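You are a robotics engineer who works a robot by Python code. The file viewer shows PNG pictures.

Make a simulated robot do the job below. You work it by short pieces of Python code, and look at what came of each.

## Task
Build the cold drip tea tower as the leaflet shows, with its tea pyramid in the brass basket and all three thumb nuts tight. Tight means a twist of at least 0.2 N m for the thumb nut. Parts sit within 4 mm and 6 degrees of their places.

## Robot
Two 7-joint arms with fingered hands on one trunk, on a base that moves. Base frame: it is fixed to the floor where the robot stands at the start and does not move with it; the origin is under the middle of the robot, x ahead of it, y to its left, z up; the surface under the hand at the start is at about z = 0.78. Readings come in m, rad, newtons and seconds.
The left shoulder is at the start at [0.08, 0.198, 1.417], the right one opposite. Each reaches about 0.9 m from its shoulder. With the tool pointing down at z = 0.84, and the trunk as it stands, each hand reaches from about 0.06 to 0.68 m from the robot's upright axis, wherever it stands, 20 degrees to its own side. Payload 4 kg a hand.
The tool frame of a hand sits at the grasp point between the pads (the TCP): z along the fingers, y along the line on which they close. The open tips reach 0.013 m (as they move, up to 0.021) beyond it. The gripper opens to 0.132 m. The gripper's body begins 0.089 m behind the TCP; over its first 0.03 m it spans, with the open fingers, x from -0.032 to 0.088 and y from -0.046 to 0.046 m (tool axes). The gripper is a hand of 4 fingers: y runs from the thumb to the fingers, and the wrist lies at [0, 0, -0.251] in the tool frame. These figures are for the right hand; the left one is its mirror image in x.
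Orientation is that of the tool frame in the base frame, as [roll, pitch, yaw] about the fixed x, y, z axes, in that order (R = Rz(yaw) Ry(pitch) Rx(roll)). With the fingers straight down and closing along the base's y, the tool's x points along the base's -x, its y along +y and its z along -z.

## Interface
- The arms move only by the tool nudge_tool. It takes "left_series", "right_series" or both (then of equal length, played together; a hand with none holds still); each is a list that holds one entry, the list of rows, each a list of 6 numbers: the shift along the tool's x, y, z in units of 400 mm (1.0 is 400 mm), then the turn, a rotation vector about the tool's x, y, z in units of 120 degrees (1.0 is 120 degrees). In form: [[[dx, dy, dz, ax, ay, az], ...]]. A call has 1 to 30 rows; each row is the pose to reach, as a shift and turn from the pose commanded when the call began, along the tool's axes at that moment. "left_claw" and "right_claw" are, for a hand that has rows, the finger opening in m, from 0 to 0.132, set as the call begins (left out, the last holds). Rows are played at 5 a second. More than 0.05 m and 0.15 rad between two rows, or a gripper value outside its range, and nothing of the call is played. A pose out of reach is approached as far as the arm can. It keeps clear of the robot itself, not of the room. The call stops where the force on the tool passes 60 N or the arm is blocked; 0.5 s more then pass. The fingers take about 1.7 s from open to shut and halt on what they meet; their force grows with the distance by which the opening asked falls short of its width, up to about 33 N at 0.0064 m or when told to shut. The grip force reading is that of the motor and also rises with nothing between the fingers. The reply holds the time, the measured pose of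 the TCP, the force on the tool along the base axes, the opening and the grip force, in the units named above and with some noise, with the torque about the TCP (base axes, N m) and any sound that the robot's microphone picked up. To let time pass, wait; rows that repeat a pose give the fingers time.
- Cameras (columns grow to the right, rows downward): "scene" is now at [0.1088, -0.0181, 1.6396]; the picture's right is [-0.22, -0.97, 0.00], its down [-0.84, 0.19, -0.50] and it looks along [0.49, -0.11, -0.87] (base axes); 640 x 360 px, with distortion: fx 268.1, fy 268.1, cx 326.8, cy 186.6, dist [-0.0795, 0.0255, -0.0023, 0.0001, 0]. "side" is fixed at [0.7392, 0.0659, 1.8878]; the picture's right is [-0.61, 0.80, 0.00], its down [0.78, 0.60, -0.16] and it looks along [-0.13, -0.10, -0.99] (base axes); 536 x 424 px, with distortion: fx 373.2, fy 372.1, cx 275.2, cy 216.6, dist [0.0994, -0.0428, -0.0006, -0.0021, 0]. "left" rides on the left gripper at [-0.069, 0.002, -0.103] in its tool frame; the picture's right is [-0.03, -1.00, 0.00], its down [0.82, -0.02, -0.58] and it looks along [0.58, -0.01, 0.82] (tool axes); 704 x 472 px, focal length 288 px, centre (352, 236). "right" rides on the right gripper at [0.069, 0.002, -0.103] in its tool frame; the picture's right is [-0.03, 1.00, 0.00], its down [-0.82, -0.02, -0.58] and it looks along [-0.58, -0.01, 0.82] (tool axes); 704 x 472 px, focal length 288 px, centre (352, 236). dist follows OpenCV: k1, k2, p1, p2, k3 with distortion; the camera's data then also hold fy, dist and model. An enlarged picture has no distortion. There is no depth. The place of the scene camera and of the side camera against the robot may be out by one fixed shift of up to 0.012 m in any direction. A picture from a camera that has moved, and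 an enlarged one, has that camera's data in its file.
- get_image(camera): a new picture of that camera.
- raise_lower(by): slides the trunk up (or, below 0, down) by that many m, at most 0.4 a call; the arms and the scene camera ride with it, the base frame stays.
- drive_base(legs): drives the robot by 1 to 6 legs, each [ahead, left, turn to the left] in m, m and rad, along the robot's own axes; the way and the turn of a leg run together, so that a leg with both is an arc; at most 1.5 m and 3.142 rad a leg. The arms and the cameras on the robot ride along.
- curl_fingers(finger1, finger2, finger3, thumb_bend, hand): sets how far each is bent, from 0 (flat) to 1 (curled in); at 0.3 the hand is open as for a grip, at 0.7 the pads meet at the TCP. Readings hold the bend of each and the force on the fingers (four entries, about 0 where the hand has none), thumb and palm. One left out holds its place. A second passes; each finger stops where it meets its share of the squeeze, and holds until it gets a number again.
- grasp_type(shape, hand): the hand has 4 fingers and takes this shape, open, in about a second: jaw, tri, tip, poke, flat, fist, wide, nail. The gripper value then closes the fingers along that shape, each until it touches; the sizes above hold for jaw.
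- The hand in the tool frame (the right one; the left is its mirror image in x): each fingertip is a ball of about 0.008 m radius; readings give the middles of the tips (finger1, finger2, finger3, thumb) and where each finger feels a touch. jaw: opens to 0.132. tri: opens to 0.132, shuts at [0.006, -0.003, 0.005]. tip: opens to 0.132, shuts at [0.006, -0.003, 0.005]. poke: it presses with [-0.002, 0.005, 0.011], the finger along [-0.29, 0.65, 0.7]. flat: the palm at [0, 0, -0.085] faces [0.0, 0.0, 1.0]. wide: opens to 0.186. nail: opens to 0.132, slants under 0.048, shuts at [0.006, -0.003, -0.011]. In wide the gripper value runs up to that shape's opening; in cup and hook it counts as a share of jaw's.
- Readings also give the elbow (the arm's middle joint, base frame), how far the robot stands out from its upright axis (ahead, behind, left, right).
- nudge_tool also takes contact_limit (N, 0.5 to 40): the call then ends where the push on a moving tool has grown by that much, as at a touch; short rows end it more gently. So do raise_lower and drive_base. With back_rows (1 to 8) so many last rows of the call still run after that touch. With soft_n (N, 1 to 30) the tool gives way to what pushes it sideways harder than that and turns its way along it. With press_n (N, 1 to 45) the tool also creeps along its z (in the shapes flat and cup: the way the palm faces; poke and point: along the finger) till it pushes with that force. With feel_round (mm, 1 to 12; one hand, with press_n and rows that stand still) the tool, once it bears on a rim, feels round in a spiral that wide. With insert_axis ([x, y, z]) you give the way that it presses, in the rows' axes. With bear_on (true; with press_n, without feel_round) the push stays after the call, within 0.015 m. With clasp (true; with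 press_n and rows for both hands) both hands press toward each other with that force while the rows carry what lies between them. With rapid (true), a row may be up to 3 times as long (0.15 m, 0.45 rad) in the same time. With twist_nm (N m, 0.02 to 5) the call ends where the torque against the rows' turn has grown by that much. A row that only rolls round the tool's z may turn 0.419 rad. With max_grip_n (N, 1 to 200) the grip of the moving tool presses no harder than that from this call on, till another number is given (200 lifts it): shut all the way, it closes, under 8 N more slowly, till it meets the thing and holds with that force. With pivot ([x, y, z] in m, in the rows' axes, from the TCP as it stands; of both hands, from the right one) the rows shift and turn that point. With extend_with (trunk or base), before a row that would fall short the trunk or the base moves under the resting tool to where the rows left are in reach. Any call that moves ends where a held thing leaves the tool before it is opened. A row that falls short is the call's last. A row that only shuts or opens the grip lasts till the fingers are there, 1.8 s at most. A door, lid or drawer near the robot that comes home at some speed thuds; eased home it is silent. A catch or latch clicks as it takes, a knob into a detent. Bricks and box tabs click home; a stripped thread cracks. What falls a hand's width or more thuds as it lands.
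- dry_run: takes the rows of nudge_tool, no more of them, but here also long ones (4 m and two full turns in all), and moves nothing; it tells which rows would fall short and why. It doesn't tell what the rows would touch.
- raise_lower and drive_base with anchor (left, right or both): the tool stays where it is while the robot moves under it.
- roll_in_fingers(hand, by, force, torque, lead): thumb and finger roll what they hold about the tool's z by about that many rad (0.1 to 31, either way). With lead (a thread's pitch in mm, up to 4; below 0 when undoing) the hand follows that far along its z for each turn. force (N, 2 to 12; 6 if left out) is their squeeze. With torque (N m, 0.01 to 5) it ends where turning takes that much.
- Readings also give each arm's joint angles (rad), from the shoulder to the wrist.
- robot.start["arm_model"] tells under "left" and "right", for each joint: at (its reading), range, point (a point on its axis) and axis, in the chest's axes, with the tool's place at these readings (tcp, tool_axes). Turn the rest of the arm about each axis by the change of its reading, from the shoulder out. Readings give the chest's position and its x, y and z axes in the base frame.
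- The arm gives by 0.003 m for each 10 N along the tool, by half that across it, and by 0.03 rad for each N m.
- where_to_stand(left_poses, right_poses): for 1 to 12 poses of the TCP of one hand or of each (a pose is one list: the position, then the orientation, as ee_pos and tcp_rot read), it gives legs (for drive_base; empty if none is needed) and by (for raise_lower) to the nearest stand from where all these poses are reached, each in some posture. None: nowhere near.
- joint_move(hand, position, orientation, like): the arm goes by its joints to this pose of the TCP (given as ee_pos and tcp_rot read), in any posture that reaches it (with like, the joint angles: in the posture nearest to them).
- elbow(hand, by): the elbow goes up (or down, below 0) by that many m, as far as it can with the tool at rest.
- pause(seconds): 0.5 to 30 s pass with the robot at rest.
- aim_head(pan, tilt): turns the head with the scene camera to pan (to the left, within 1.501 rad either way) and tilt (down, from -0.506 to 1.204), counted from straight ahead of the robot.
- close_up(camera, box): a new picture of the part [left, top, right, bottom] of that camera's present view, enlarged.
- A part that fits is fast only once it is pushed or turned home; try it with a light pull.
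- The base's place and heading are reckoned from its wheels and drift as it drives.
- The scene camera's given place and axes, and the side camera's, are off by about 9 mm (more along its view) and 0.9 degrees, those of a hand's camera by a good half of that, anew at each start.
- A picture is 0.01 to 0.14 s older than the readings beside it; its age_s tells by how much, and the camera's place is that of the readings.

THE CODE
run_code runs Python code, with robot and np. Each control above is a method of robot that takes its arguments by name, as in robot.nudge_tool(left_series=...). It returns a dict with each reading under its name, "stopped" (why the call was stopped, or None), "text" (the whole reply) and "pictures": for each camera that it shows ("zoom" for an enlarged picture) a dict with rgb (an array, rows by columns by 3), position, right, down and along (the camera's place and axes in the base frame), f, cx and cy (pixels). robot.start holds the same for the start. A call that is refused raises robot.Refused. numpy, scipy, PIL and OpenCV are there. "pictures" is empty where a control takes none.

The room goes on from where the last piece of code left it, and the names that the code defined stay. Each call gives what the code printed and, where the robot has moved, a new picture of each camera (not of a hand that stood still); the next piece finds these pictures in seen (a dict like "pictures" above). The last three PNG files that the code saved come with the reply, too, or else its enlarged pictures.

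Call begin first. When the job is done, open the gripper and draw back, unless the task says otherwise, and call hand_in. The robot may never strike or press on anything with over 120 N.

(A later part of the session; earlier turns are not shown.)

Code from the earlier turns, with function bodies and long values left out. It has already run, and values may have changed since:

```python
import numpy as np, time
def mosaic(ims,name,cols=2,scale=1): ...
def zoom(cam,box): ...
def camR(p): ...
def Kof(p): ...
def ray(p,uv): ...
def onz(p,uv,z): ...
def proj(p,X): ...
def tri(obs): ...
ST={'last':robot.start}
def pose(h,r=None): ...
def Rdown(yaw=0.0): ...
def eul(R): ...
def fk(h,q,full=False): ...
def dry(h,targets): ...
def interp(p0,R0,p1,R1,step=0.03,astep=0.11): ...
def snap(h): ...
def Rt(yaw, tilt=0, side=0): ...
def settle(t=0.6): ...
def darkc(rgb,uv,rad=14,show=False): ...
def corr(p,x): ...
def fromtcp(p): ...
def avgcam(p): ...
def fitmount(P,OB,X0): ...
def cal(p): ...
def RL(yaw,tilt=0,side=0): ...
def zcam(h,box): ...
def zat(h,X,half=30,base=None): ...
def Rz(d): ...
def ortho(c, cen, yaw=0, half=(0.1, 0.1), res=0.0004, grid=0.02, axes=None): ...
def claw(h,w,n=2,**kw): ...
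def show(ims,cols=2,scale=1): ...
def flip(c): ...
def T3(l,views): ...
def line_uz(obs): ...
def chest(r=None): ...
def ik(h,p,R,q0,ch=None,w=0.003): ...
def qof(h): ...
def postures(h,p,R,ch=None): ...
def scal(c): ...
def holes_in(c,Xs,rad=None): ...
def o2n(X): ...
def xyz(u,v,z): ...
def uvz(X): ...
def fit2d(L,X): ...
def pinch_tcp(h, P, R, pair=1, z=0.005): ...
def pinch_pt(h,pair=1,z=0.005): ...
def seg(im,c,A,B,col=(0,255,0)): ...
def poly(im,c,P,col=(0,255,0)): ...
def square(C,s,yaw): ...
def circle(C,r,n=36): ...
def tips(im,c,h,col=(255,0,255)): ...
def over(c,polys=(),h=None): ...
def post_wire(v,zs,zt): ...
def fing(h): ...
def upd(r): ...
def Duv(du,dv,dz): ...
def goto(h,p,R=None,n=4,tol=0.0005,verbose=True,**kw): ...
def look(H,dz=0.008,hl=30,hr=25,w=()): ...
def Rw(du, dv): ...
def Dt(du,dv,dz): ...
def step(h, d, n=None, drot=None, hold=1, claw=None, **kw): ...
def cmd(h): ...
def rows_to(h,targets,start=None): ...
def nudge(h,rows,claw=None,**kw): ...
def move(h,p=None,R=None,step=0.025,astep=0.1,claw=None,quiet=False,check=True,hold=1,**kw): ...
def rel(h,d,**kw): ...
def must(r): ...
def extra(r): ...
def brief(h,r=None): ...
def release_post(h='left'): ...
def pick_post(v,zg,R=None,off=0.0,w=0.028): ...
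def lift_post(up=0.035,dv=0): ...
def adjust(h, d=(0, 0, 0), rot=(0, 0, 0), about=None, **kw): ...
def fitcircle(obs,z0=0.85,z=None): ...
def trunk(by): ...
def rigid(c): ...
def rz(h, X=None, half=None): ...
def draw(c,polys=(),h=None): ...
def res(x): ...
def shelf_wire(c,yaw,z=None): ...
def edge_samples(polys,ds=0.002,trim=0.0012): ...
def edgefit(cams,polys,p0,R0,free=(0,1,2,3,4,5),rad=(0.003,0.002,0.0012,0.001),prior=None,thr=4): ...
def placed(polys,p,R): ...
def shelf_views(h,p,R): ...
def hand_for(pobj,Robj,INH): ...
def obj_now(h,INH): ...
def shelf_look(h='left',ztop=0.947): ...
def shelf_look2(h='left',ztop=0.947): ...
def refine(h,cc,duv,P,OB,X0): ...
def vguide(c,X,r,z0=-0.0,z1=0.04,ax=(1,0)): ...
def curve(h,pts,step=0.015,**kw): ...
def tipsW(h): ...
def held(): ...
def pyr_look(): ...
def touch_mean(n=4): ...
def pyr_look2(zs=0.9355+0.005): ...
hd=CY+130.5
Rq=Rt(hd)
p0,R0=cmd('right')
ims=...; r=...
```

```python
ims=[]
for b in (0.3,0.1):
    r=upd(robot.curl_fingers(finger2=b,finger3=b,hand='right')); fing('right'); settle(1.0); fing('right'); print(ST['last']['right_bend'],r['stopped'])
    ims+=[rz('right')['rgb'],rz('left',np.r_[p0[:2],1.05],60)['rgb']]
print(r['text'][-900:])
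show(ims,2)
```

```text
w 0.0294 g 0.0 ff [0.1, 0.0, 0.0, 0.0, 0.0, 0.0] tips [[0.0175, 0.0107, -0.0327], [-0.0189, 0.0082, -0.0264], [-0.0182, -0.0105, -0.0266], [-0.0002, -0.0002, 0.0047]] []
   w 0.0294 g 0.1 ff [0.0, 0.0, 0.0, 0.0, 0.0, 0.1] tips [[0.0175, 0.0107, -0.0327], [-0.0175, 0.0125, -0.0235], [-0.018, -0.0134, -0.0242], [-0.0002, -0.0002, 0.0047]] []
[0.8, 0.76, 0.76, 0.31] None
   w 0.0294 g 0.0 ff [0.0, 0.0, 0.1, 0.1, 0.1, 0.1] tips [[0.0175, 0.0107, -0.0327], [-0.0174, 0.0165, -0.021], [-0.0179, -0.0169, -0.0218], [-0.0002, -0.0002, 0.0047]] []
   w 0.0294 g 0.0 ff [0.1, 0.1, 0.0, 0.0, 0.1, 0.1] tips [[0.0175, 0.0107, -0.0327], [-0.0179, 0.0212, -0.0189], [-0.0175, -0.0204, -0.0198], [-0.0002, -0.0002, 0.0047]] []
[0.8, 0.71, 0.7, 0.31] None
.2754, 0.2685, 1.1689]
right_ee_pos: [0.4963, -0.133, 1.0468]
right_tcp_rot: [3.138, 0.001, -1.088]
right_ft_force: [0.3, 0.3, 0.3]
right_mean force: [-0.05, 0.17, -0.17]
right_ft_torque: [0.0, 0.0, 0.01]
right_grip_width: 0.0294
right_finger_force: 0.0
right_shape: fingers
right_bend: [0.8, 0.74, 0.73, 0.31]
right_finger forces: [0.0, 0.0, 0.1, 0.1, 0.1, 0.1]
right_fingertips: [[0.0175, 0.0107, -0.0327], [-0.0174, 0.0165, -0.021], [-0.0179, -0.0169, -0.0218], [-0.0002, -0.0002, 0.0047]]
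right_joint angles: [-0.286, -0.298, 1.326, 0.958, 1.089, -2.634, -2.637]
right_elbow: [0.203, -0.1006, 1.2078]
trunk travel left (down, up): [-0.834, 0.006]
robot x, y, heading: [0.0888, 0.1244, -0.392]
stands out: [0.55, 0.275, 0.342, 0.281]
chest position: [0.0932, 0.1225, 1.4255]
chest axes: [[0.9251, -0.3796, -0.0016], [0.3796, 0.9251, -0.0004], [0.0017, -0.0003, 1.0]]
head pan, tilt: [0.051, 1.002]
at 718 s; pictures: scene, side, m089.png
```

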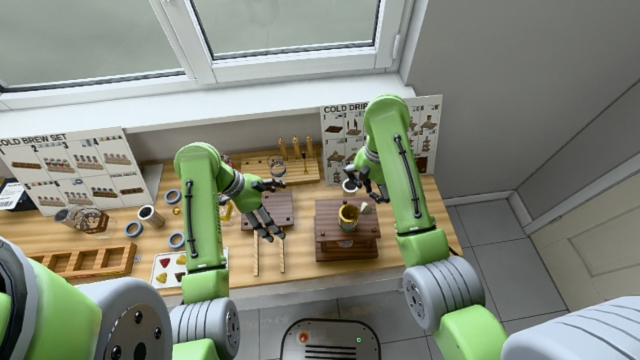

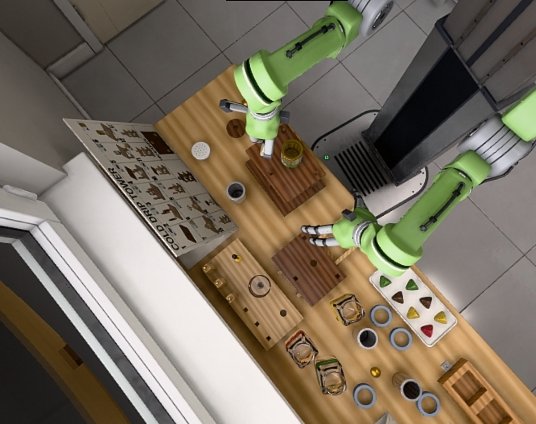

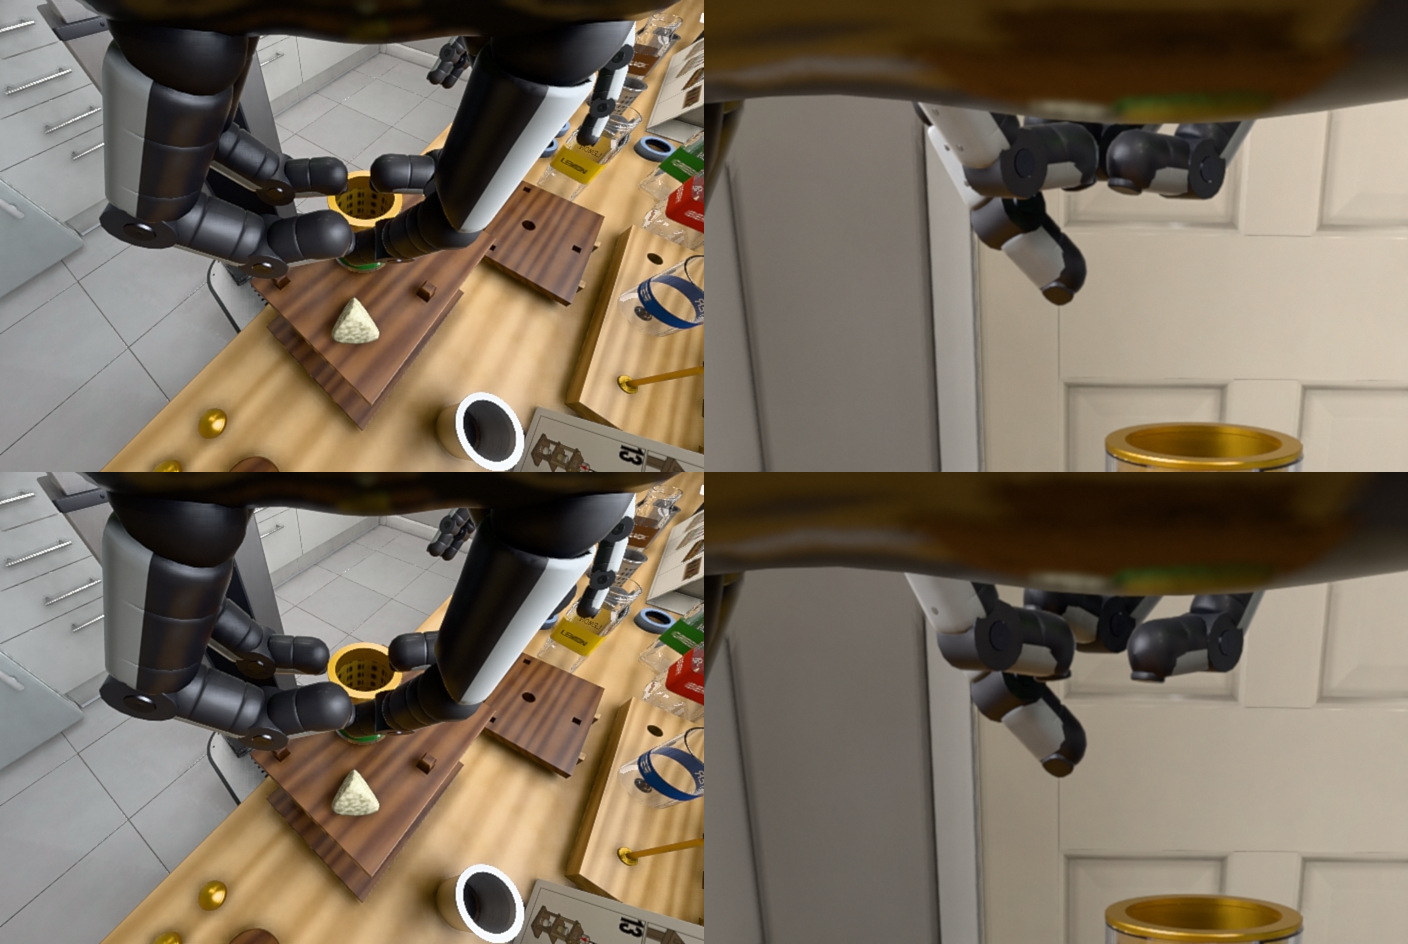

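```python
nudge('right',[[0]*6],max_grip_n=12)
r=upd(robot.curl_fingers(finger2=0.3,finger3=0.3,hand='right')); settle(2); fing('right'); print(ST['last']['right_bend'])
for b in (0.5,0.58,0.64):
    r=upd(robot.curl_fingers(finger2=b,finger3=b,hand='right')); settle(1.0); fing('right'); print(b,ST['last']['right_bend'],r['stopped'])
ims=[rz('right')['rgb'],rz('left',np.r_[p0[:2],1.05],60)['rgb']]
show(ims,2)
```

```text
w 0.0294 g 0.1 ff [0.0, 0.0, 0.0, 0.0, 0.0, 0.0] tips [[0.0175, 0.0107, -0.0327], [-0.0182, 0.0403, 0.0019], [-0.018, -0.038, 0.0012], [-0.0002, -0.0002, 0.0047]] []
[0.8, 0.51, 0.53, 0.31]
   w 0.0294 g 0.0 ff [0.0, 0.1, 0.1, 0.0, 0.0, 0.0] tips [[0.0175, 0.0107, -0.0327], [-0.0187, 0.0409, 0.005], [-0.0181, -0.0412, 0.0041], [-0.0002, -0.0002, 0.0047]] []
0.5 [0.8, 0.5, 0.5, 0.31] None
   w 0.0294 g 0.1 ff [0.0, 0.0, 0.0, 0.0, 0.0, 0.0] tips [[0.0175, 0.0107, -0.0327], [-0.0176, 0.0298, 0.0051], [-0.0181, -0.0299, 0.0051], [-0.0002, -0.0002, 0.0047]] []
0.58 [0.8, 0.57, 0.57, 0.31] None
   w 0.0294 g 0.2 ff [0.1, 0.0, 0.0, 0.0, 0.1, 0.0] tips [[0.0175, 0.0107, -0.0327], [-0.0176, 0.0177, 0.0053], [-0.018, -0.0185, 0.006], [-0.0002, -0.0002, 0.0047]] []
0.64 [0.8, 0.64, 0.64, 0.31] None
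at 727 s; pictures: scene, side, m090.png
```

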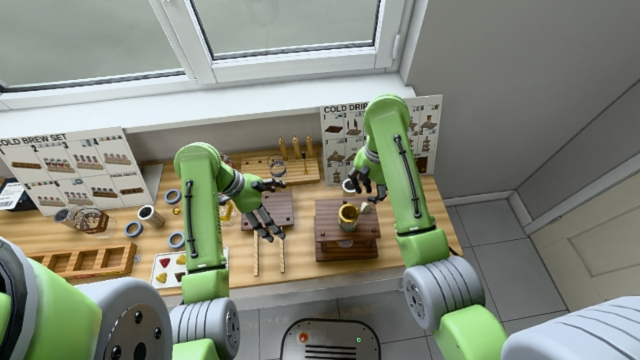

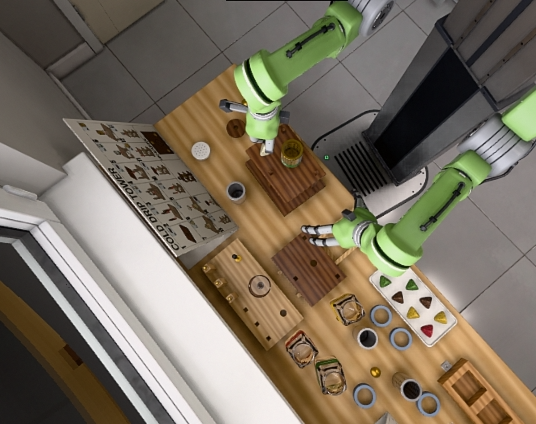

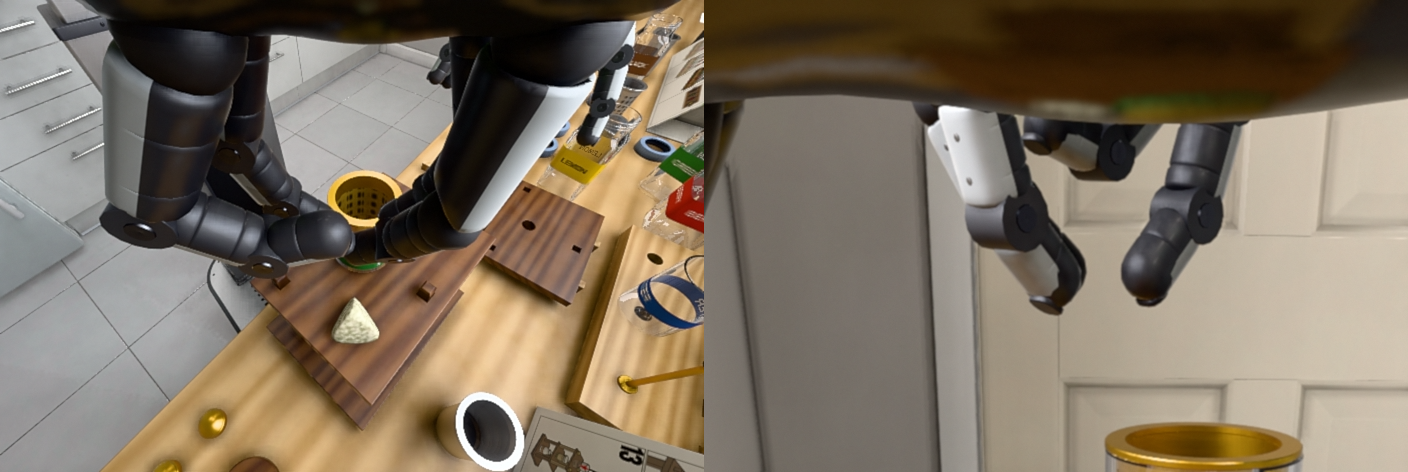

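```python
r=upd(robot.curl_fingers(finger1=0.35,finger2=0.585,finger3=0.585,hand='right')); settle(5); fing('right'); print(ST['last']['right_bend'])
p0,R0=cmd('right')
p=p0+Rz(hd)@np.array([-0.0245,0.0015,0])
must(move('right',p,Rq,step=0.01))
must(move('right',np.r_[p[:2],0.985],Rq,step=0.008,contact_limit=4,hold=2))
fing('right')
def pyr_look3(zs=0.9355+0.005):
    p0,R0=cmd('right'); X=np.r_[p0[:2],zs]; X2=X+Rz(hd)@np.array([0.017,0,0])
    c=rz('right',X2,75)
    o=ortho(c,X2,hd,half=(0.035,0.045),res=0.00015,grid=0.005)
    l=rz('left',X2+[0,0,0.02],40)
    return [c['rgb'],o,l['rgb']]
show(pyr_look3(),2)
```

```text
w 0.032 g 0.0 ff [0.0, 0.0, 0.1, 0.0, 0.1, 0.1] tips [[0.0182, 0.0432, 0.0007], [-0.0181, 0.0283, 0.0051], [-0.0181, -0.028, 0.0062], [0.0003, 0.0007, 0.0052]] []
[0.49, 0.58, 0.58, 0.7]
r uvz [ 0.5282 -0.0434  1.0449] rpy [179.8  -0.1 -62.3] F [1.0, -0.4, 0.2] T [-0.01, 0.01, -0.01] w 0.0415 g 0.0 
r uvz [ 0.528  -0.0431  0.9861] rpy [-179.5    0.1  -62.3] F [-0.6, -0.1, 0.4] T [0.03, 0.01, -0.02] w 0.0532 g 0.0 
   w 0.0532 g 0.0 ff [0.1, 0.0, 0.0, 0.0, 0.0, 0.1] tips [[0.0172, 0.0663, 0.0051], [-0.0181, 0.0283, 0.0051], [-0.0181, -0.028, 0.0062], [0.0003, 0.0007, 0.0052]] []
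at 738 s; pictures: scene, right, side, m091.png
```

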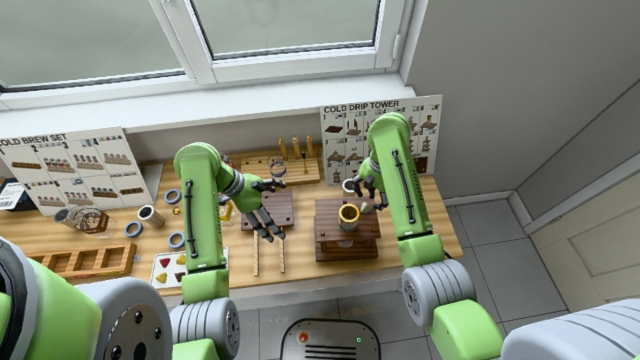

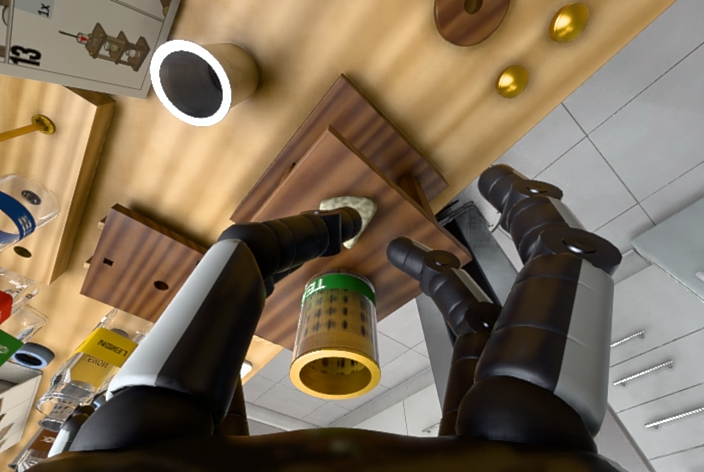

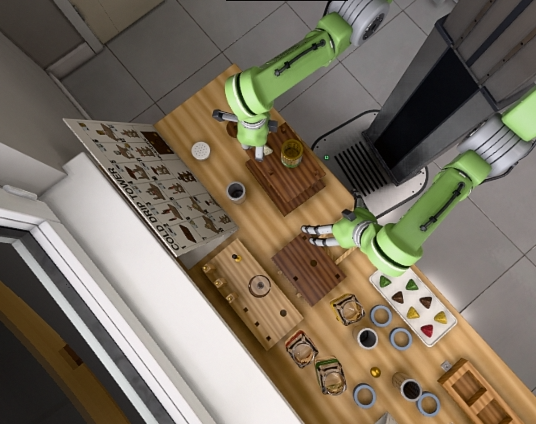

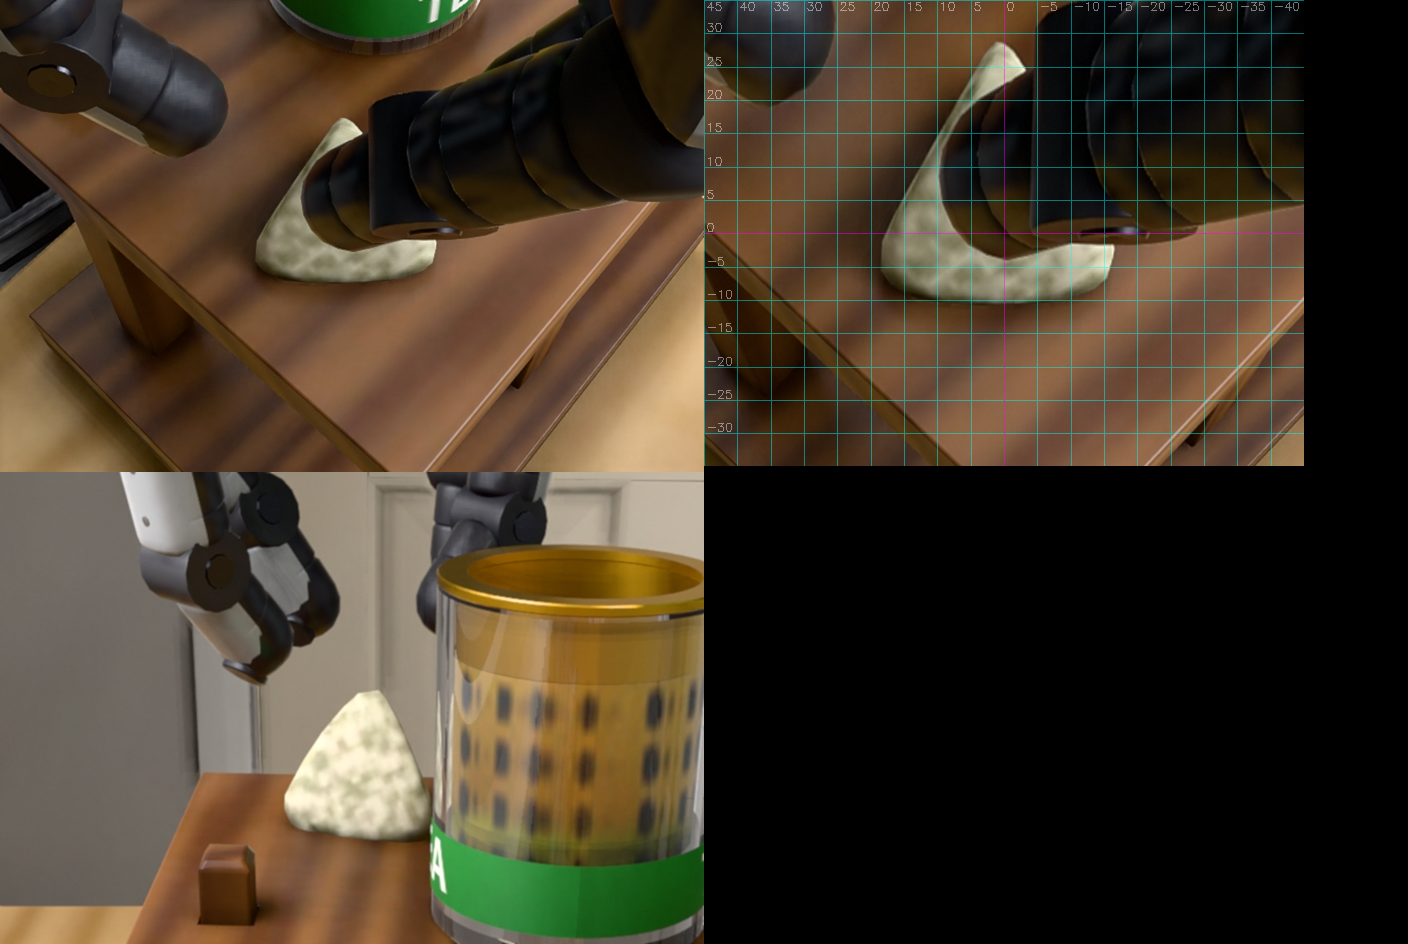

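```python
p0,R0=cmd('right')
p=p0+Rz(hd)@np.array([0.0,0.0006,0])
must(move('right',np.r_[p[:2],0.956],Rq,step=0.005,contact_limit=3,hold=1))
r=rel('right',[0,0,-0.010],step=0.001,hold=1,contact_limit=2.5,check=False,max_grip_n=3)
fing('right')
ims=pyr_look3()[:2]
r=upd(robot.curl_fingers(finger2=0.62,finger3=0.62,hand='right')); fing('right')
r=upd(robot.curl_fingers(finger2=0.68,finger3=0.68,hand='right')); settle(1.0); fing('right')
ims+=pyr_look3()[::2]
show(ims,2)
```

```text
r uvz [ 0.5267 -0.0417  0.955 ] rpy [-179.9    0.1  -62.3] F [0.3, 0.2, 0.0] T [-0.03, 0.01, 0.0] w 0.0532 g 0.0 
r uvz [ 0.5279 -0.0416  0.9512] rpy [-179.8    0.1  -62.3] F [0.4, 0.4, 0.8] T [0.02, -0.02, 0.04] w 0.053 g 0.2 STOP stopped in row 10 (right hand): the force on the tool changed by as much as
   w 0.053 g 0.2 ff [0.1, 0.0, 0.0, 0.0, 1.0, 0.0] tips [[0.0172, 0.0663, 0.0051], [-0.0181, 0.0283, 0.0051], [-0.0181, -0.028, 0.0062], [0.0003, 0.0007, 0.0052]] [('right_touch', [None, None, None, [0.001, -0.0019, 0.0146]])]
   w 0.053 g 0.4 ff [0.1, 0.2, 0.1, 0.0, 0.9, 0.0] tips [[0.0172, 0.0663, 0.0051], [-0.0178, 0.0224, 0.0048], [-0.0179, -0.0222, 0.0051], [0.0003, 0.0007, 0.0052]] [('right_touch', [None, None, None, [0.0014, -0.0027, 0.0155]])]
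   w 0.053 g 1.0 ff [0.0, 0.2, 0.3, 0.0, 0.8, 0.1] tips [[0.0172, 0.0663, 0.0051], [-0.0178, 0.0224, 0.0048], [-0.0182, -0.0215, 0.0066], [0.0003, 0.0007, 0.0052]] [('right_touch', [None, [-0.0157, 0.016, 0.0081], [-0.0151, -0.0166, 0.0074], [0.0019, -0.0023, 0.0151]])]
at 745 s; pictures: scene, right, side, m092.png
```

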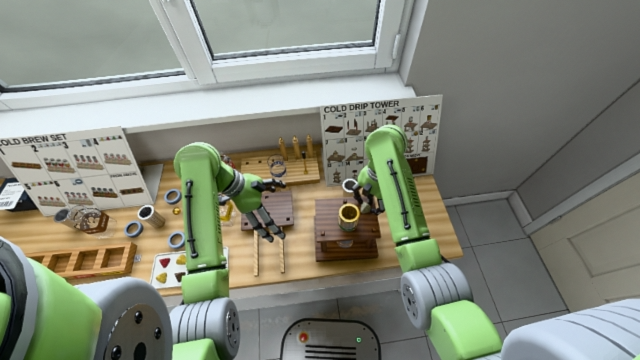

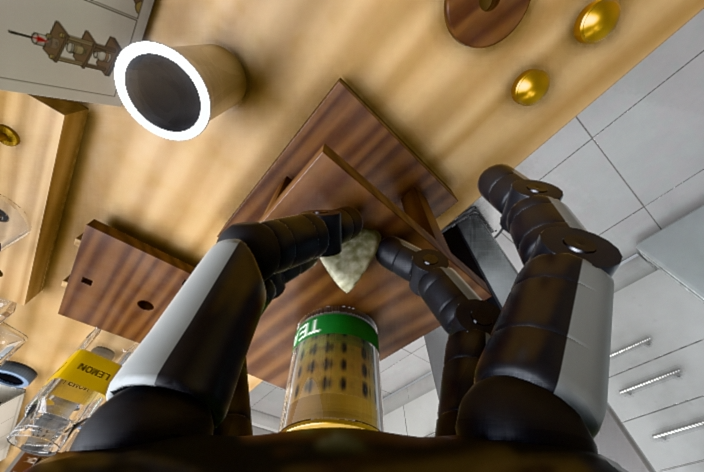

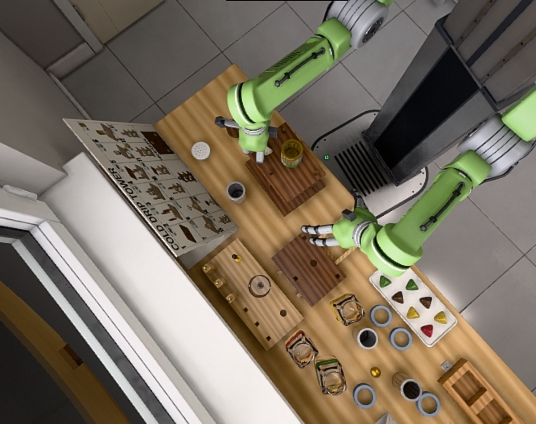

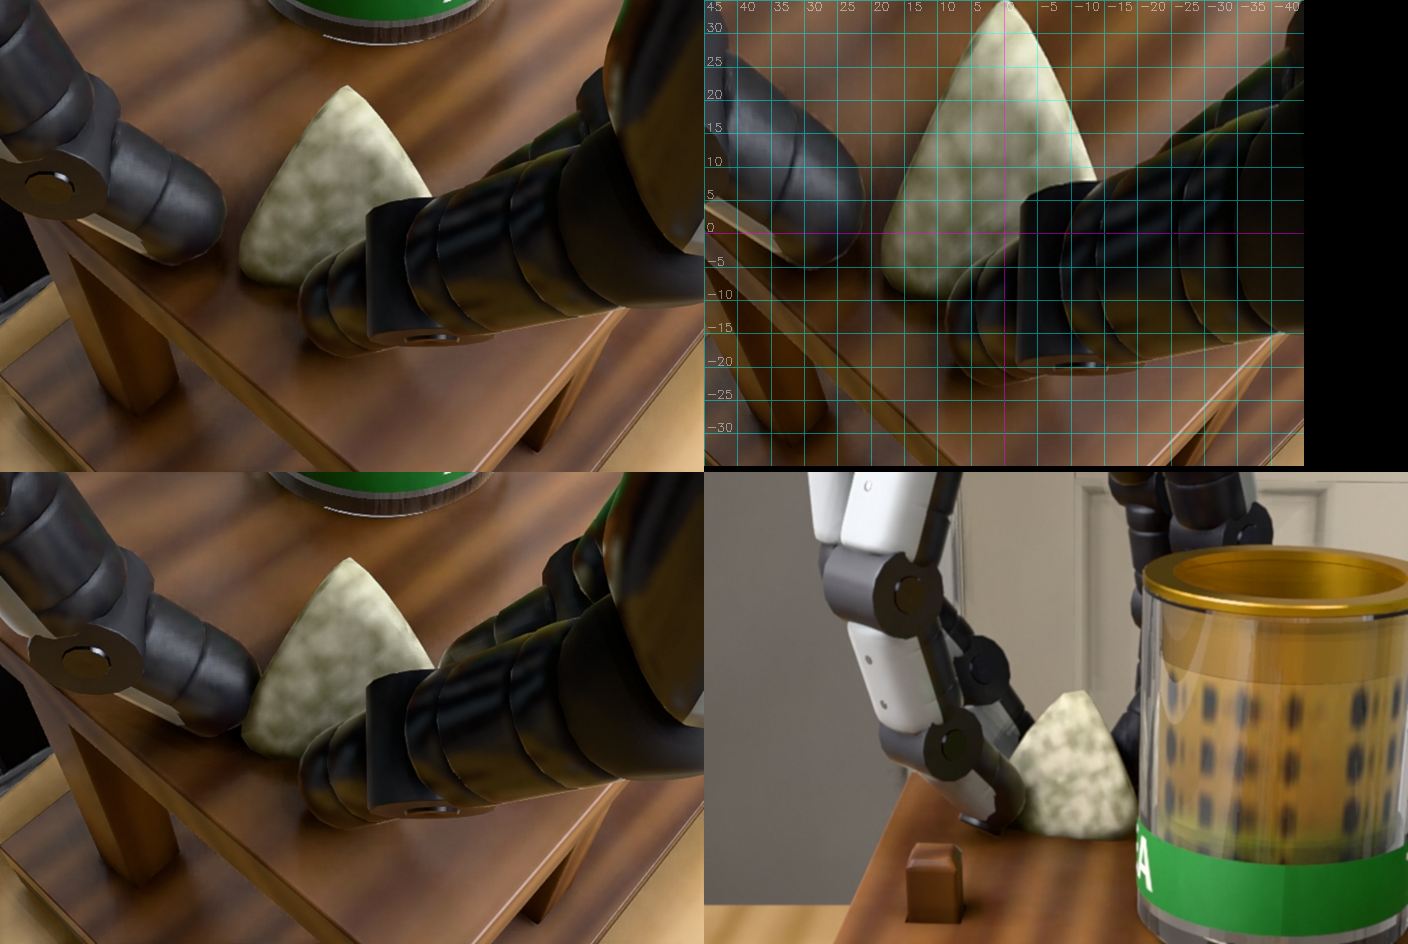

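```python
settle(1.0); fing('right')
nudge('right',[[0]*6],max_grip_n=5); fing('right')
r=upd(robot.curl_fingers(finger2=0.66,finger3=0.66,hand='right')); fing('right'); settle(1.0); fing('right')
ims=pyr_look3()[::2]
show(ims,2)
```

```text
w 0.053 g 0.7 ff [0.0, 0.2, 0.5, 0.0, 0.8, 0.0] tips [[0.0172, 0.0663, 0.0051], [-0.0178, 0.0224, 0.0048], [-0.0182, -0.0215, 0.0066], [0.0003, 0.0007, 0.0052]] [('right_touch', [None, [-0.0148, 0.0162, 0.0086], [-0.0155, -0.0154, 0.0086], [0.0014, -0.0019, 0.0151]])]
   w 0.053 g 0.9 ff [0.0, 0.5, 0.5, 0.2, 0.8, 0.0] tips [[0.0172, 0.0663, 0.0051], [-0.0178, 0.0224, 0.0048], [-0.0182, -0.0215, 0.0066], [0.0003, 0.0007, 0.0052]] [('right_touch', [None, [-0.0152, 0.0162, 0.0076], [-0.0153, -0.0167, 0.0079], [0.0007, -0.0025, 0.0155]])]
   w 0.053 g 1.2 ff [0.0, 1.0, 1.1, 0.1, 0.1, 0.1] tips [[0.0172, 0.0663, 0.0051], [-0.0182, 0.0215, 0.0057], [-0.0174, -0.0209, 0.0057], [0.0003, 0.0007, 0.0052]] [('right_touch', [None, [-0.0154, 0.0163, 0.0077], [-0.0149, -0.0166, 0.0083], None])]
   w 0.053 g 1.6 ff [0.0, 1.1, 1.1, 0.1, 0.1, 0.0] tips [[0.0172, 0.0663, 0.0051], [-0.0182, 0.0215, 0.0057], [-0.0174, -0.0209, 0.0057], [0.0003, 0.0007, 0.0052]] [('right_touch', [None, [-0.0146, 0.0157, 0.0085], [-0.015, -0.0162, 0.008], None])]
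at 748 s; pictures: scene, side, m093.png
```

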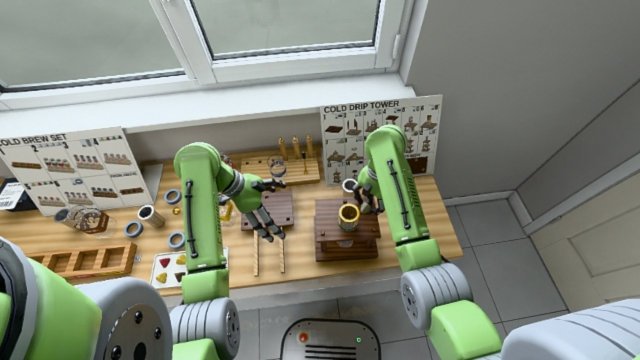

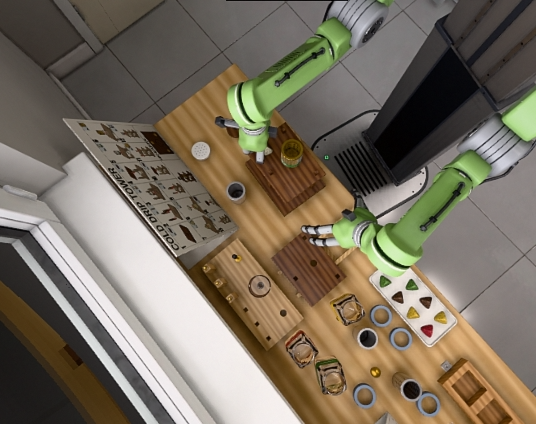

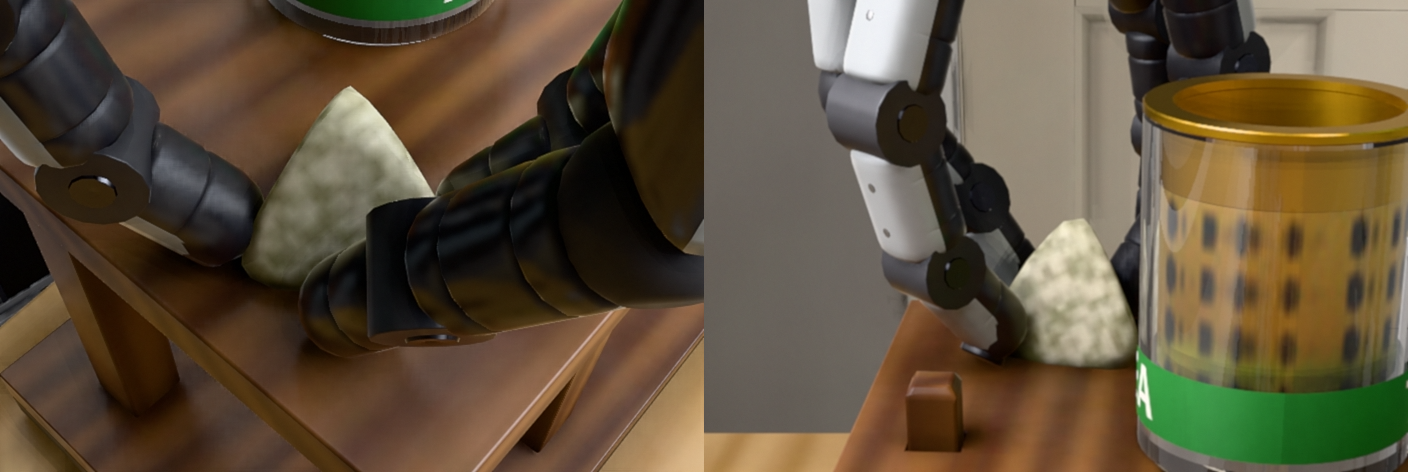

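```python
r=upd(robot.curl_fingers(finger2=0.595,finger3=0.595,hand='right')); settle(1.0); fing('right')
p0,R0=cmd('right')
Rq=Rt(hd,-4)
must(move('right',p0+[0,0,0.001]+Rz(hd)@np.array([0.007,0.0,0]),Rq,step=0.0015,astep=0.02,hold=1))
r=rel('right',[0,0,-0.004],step=0.001,hold=1,contact_limit=2.5,check=False,max_grip_n=5)
fing('right')
ims=pyr_look3()[:2]
r=upd(robot.curl_fingers(finger2=0.63,finger3=0.63,hand='right')); fing('right')
r=upd(robot.curl_fingers(finger2=0.68,finger3=0.68,hand='right')); settle(1.0); fing('right')
ims+=pyr_look3()[::2]
show(ims,2)
```

```text
w 0.0528 g 0.3 ff [0.1, 0.2, 0.1, 0.0, 0.9, 0.0] tips [[0.0172, 0.0663, 0.0051], [-0.0189, 0.0232, 0.0057], [-0.0176, -0.0251, 0.0057], [0.0003, 0.0007, 0.0052]] [('right_touch', [None, None, None, [0.001, -0.0024, 0.0148]])]
r uvz [ 0.524  -0.0377  0.9503] rpy [179.9  -3.8 -62.3] F [0.4, -0.2, 2.2] T [0.04, -0.01, -0.03] w 0.0528 g 0.5 
r uvz [ 0.5224 -0.037   0.9528] rpy [179.9  -3.8 -62.3] F [0.8, -0.7, 2.2] T [0.05, 0.0, -0.03] w 0.0528 g 1.1 STOP stopped in row 3 (right hand): the force on the tool changed by as much as 
   w 0.0528 g 1.1 ff [0.0, 0.0, 2.4, 0.0, 0.0, 0.0] tips [[0.0172, 0.0663, 0.0051], [-0.0189, 0.0232, 0.0057], [-0.0177, -0.0241, 0.0069], [0.0003, 0.0007, 0.0052]] [('right_touch', [None, None, [-0.0221, -0.024, 0.0155], None])]
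   w 0.0528 g 0.0 ff [0.0, 0.3, 0.3, 0.1, 0.1, 0.1] tips [[0.0172, 0.0663, 0.0051], [-0.018, 0.02, 0.0056], [-0.018, -0.0204, 0.0051], [0.0003, 0.0007, 0.0052]] [('right_touch', [None, [-0.015, 0.0128, 0.008], [-0.0152, -0.014, 0.0087], None])]
   w 0.0528 g 1.1 ff [0.0, 1.1, 1.1, 0.1, 0.2, 0.0] tips [[0.0172, 0.0663, 0.0051], [-0.0177, 0.0188, 0.0054], [-0.0182, -0.019, 0.0066], [0.0003, 0.0007, 0.0052]] [('right_touch', [None, [-0.0153, 0.0129, 0.0077], [-0.0166, -0.0141, 0.009], None])]
at 756 s; pictures: scene, right, side, m094.png
```

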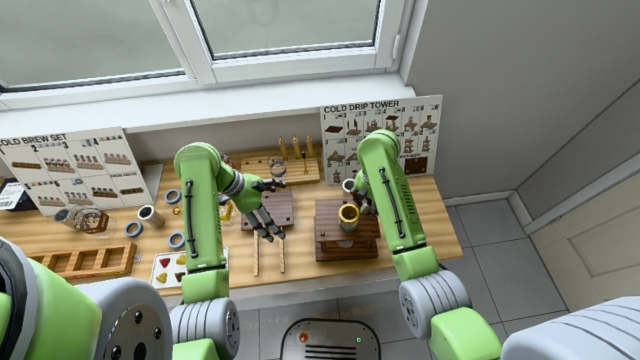

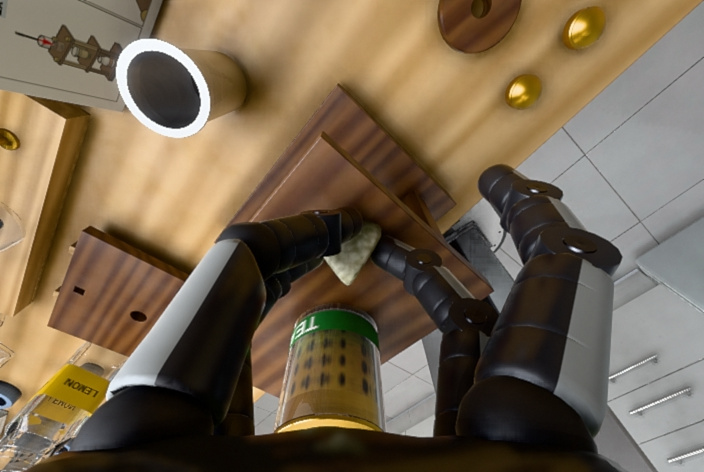

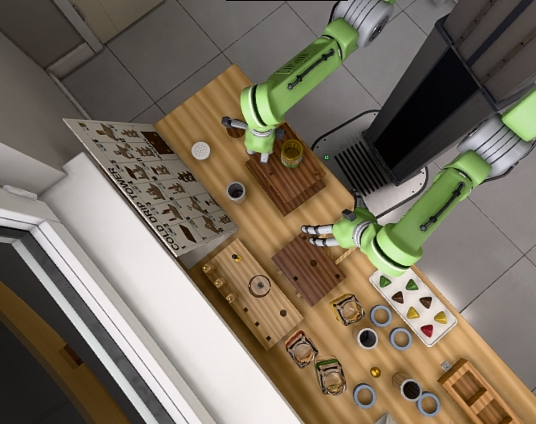

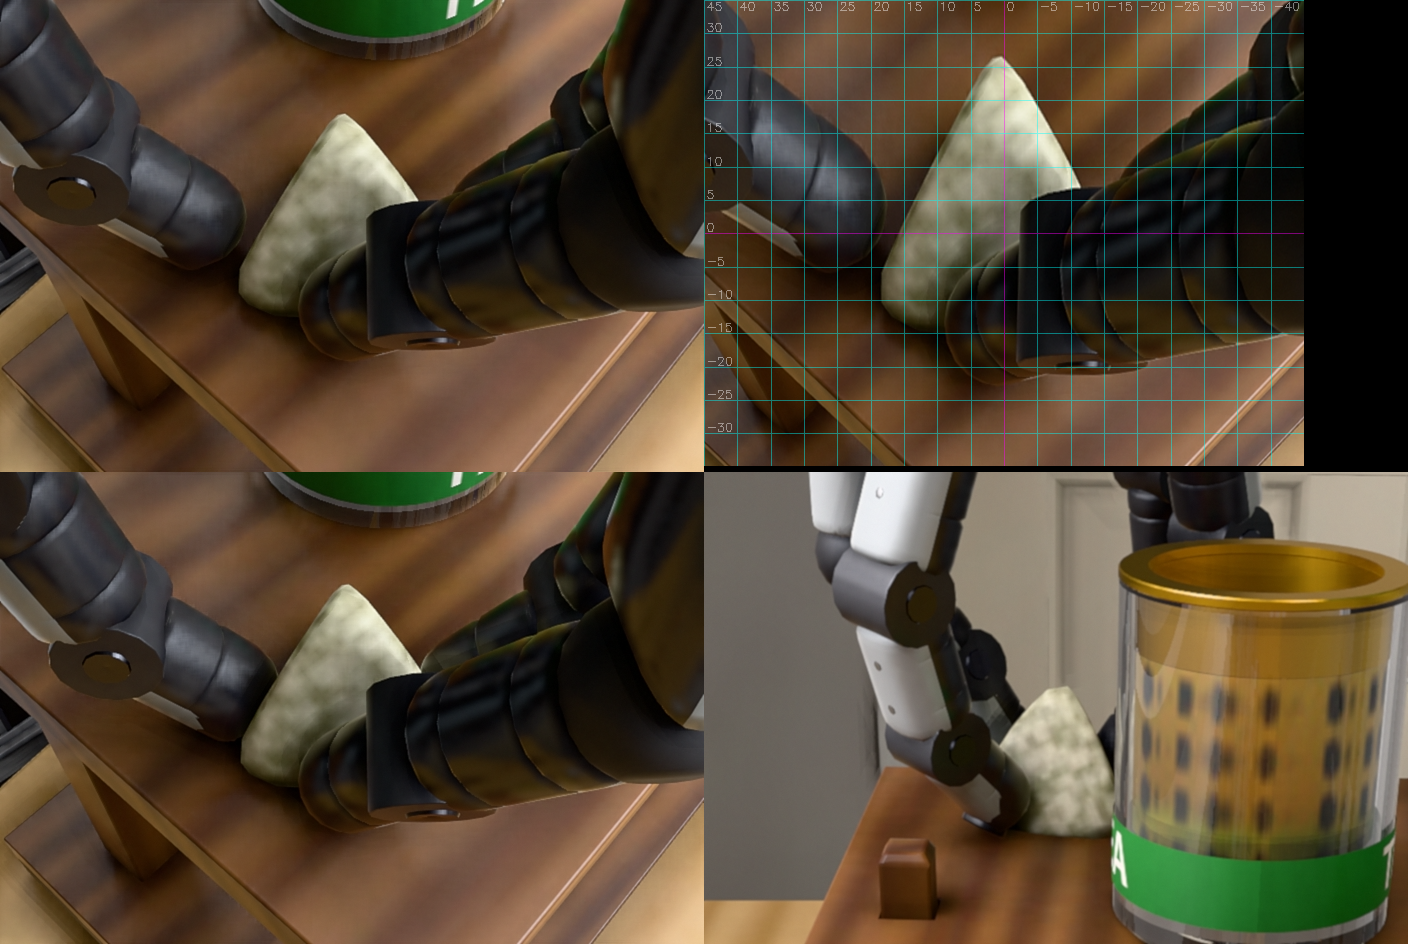

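```python
pS,RS=cmd('right')
r=rel('right',[0,0,0.007],step=0.002,hold=1,check=False); fing('right')
ims=pyr_look3()[::2]
settle(2); fing('right')
ims+=pyr_look3()[::2]
show(ims,2)
```

```text
r uvz [ 0.5236 -0.0377  0.9549] rpy [179.7  -3.8 -62.3] F [-0.4, -0.2, 0.3] T [-0.01, -0.01, 0.01] w 0.0528 g 0.3 STOP stopped in row 4 (right hand): the held thing left the tool; the commanded 
   w 0.0528 g 0.3 ff [0.0, 0.1, 0.2, 0.0, 0.2, 0.1] tips [[0.0172, 0.0663, 0.0051], [-0.0185, 0.0183, 0.0062], [-0.0189, -0.0182, 0.0062], [0.0003, 0.0007, 0.0052]] [('right_touch', [None, None, None, [-0.0081, -0.0019, 0.0121]])]
   w 0.0528 g 0.6 ff [0.1, 0.1, 0.1, 0.0, 0.2, 0.0] tips [[0.0172, 0.0663, 0.0051], [-0.0185, 0.0183, 0.0062], [-0.0189, -0.0182, 0.0062], [0.0003, 0.0007, 0.0052]] [('right_touch', [None, None, None, [-0.0078, -0.0019, 0.0121]])]
at 759 s; pictures: scene, right, side, m095.png
```

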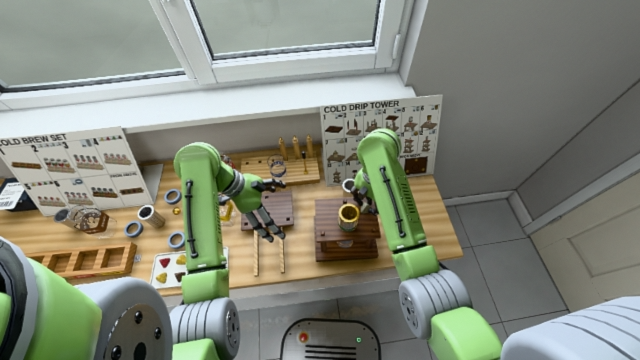

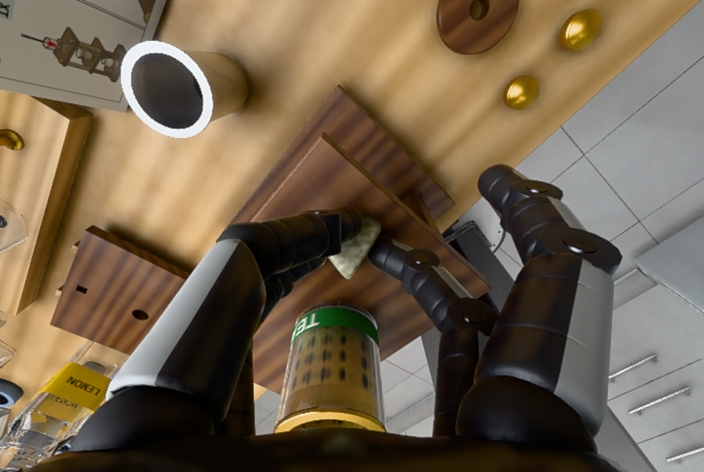

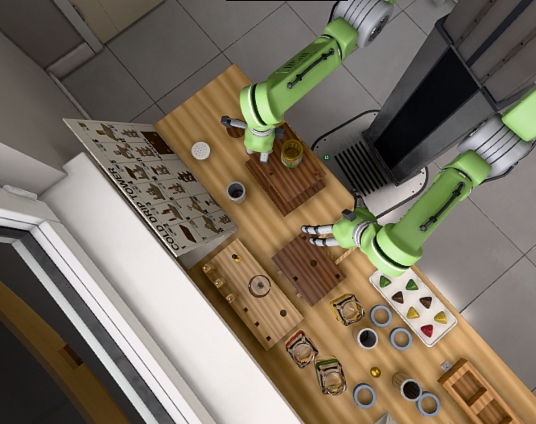

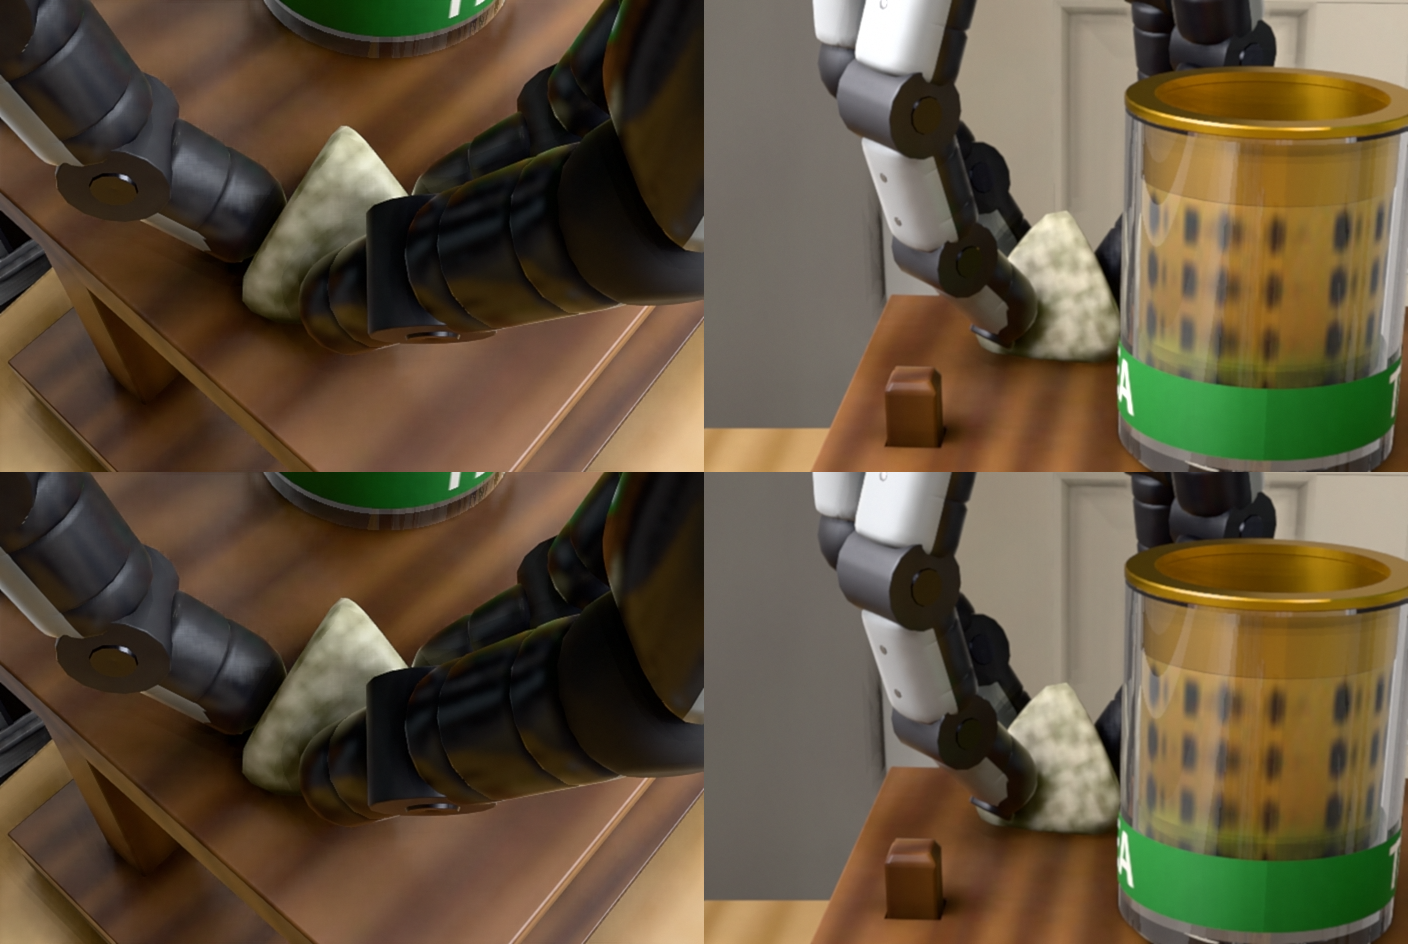

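```python
r=upd(robot.curl_fingers(finger2=0.70,finger3=0.70,hand='right')); fing('right'); settle(0.7); fing('right')
ims=pyr_look3()[::2]
r=rel('right',[0,0,0.005],step=0.002,hold=1,check=False); fing('right')
settle(1); fing('right')
ims+=pyr_look3()[::2]
show(ims,2)
```

```text
w 0.0528 g 1.4 ff [0.1, 1.1, 1.0, 0.0, 0.5, 0.1] tips [[0.0172, 0.0663, 0.0051], [-0.0178, 0.0169, 0.0055], [-0.0184, -0.0169, 0.0057], [0.0003, 0.0007, 0.0052]] [('right_touch', [None, [-0.0161, 0.0112, 0.0087], [-0.015, -0.011, 0.0097], [-0.0083, -0.0017, 0.0121]])]
   w 0.0528 g 1.2 ff [0.1, 1.1, 1.0, 0.0, 0.3, 0.0] tips [[0.0172, 0.0663, 0.0051], [-0.0178, 0.0169, 0.0055], [-0.0184, -0.0169, 0.0057], [0.0003, 0.0007, 0.0052]] [('right_touch', [None, [-0.0163, 0.0111, 0.0088], [-0.0155, -0.0112, 0.0095], [-0.008, -0.0022, 0.0119]])]
r uvz [ 0.5235 -0.0371  0.9591] rpy [179.7  -3.8 -62.3] F [0.1, -0.5, -0.5] T [0.01, -0.04, 0.01] w 0.0528 g 0.5 STOP stopped in row 4 (right hand): the held thing left the tool; the commanded 
   w 0.0528 g 0.5 ff [0.0, 0.2, 0.2, 0.0, 0.1, 0.0] tips [[0.0172, 0.0663, 0.0051], [-0.0177, 0.0159, 0.0058], [-0.0187, -0.016, 0.0064], [0.0003, 0.0007, 0.0052]] []
   w 0.0528 g 0.9 ff [0.0, 0.7, 0.6, 0.0, 0.2, 0.0] tips [[0.0172, 0.0663, 0.0051], [-0.0175, 0.0149, 0.0068], [-0.0176, -0.0151, 0.0072], [0.0003, 0.0007, 0.0052]] [('right_touch', [None, [-0.0159, 0.0086, 0.0099], [-0.0151, -0.0091, 0.0091], None])]
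at 763 s; pictures: scene, right, side, m096.png
```

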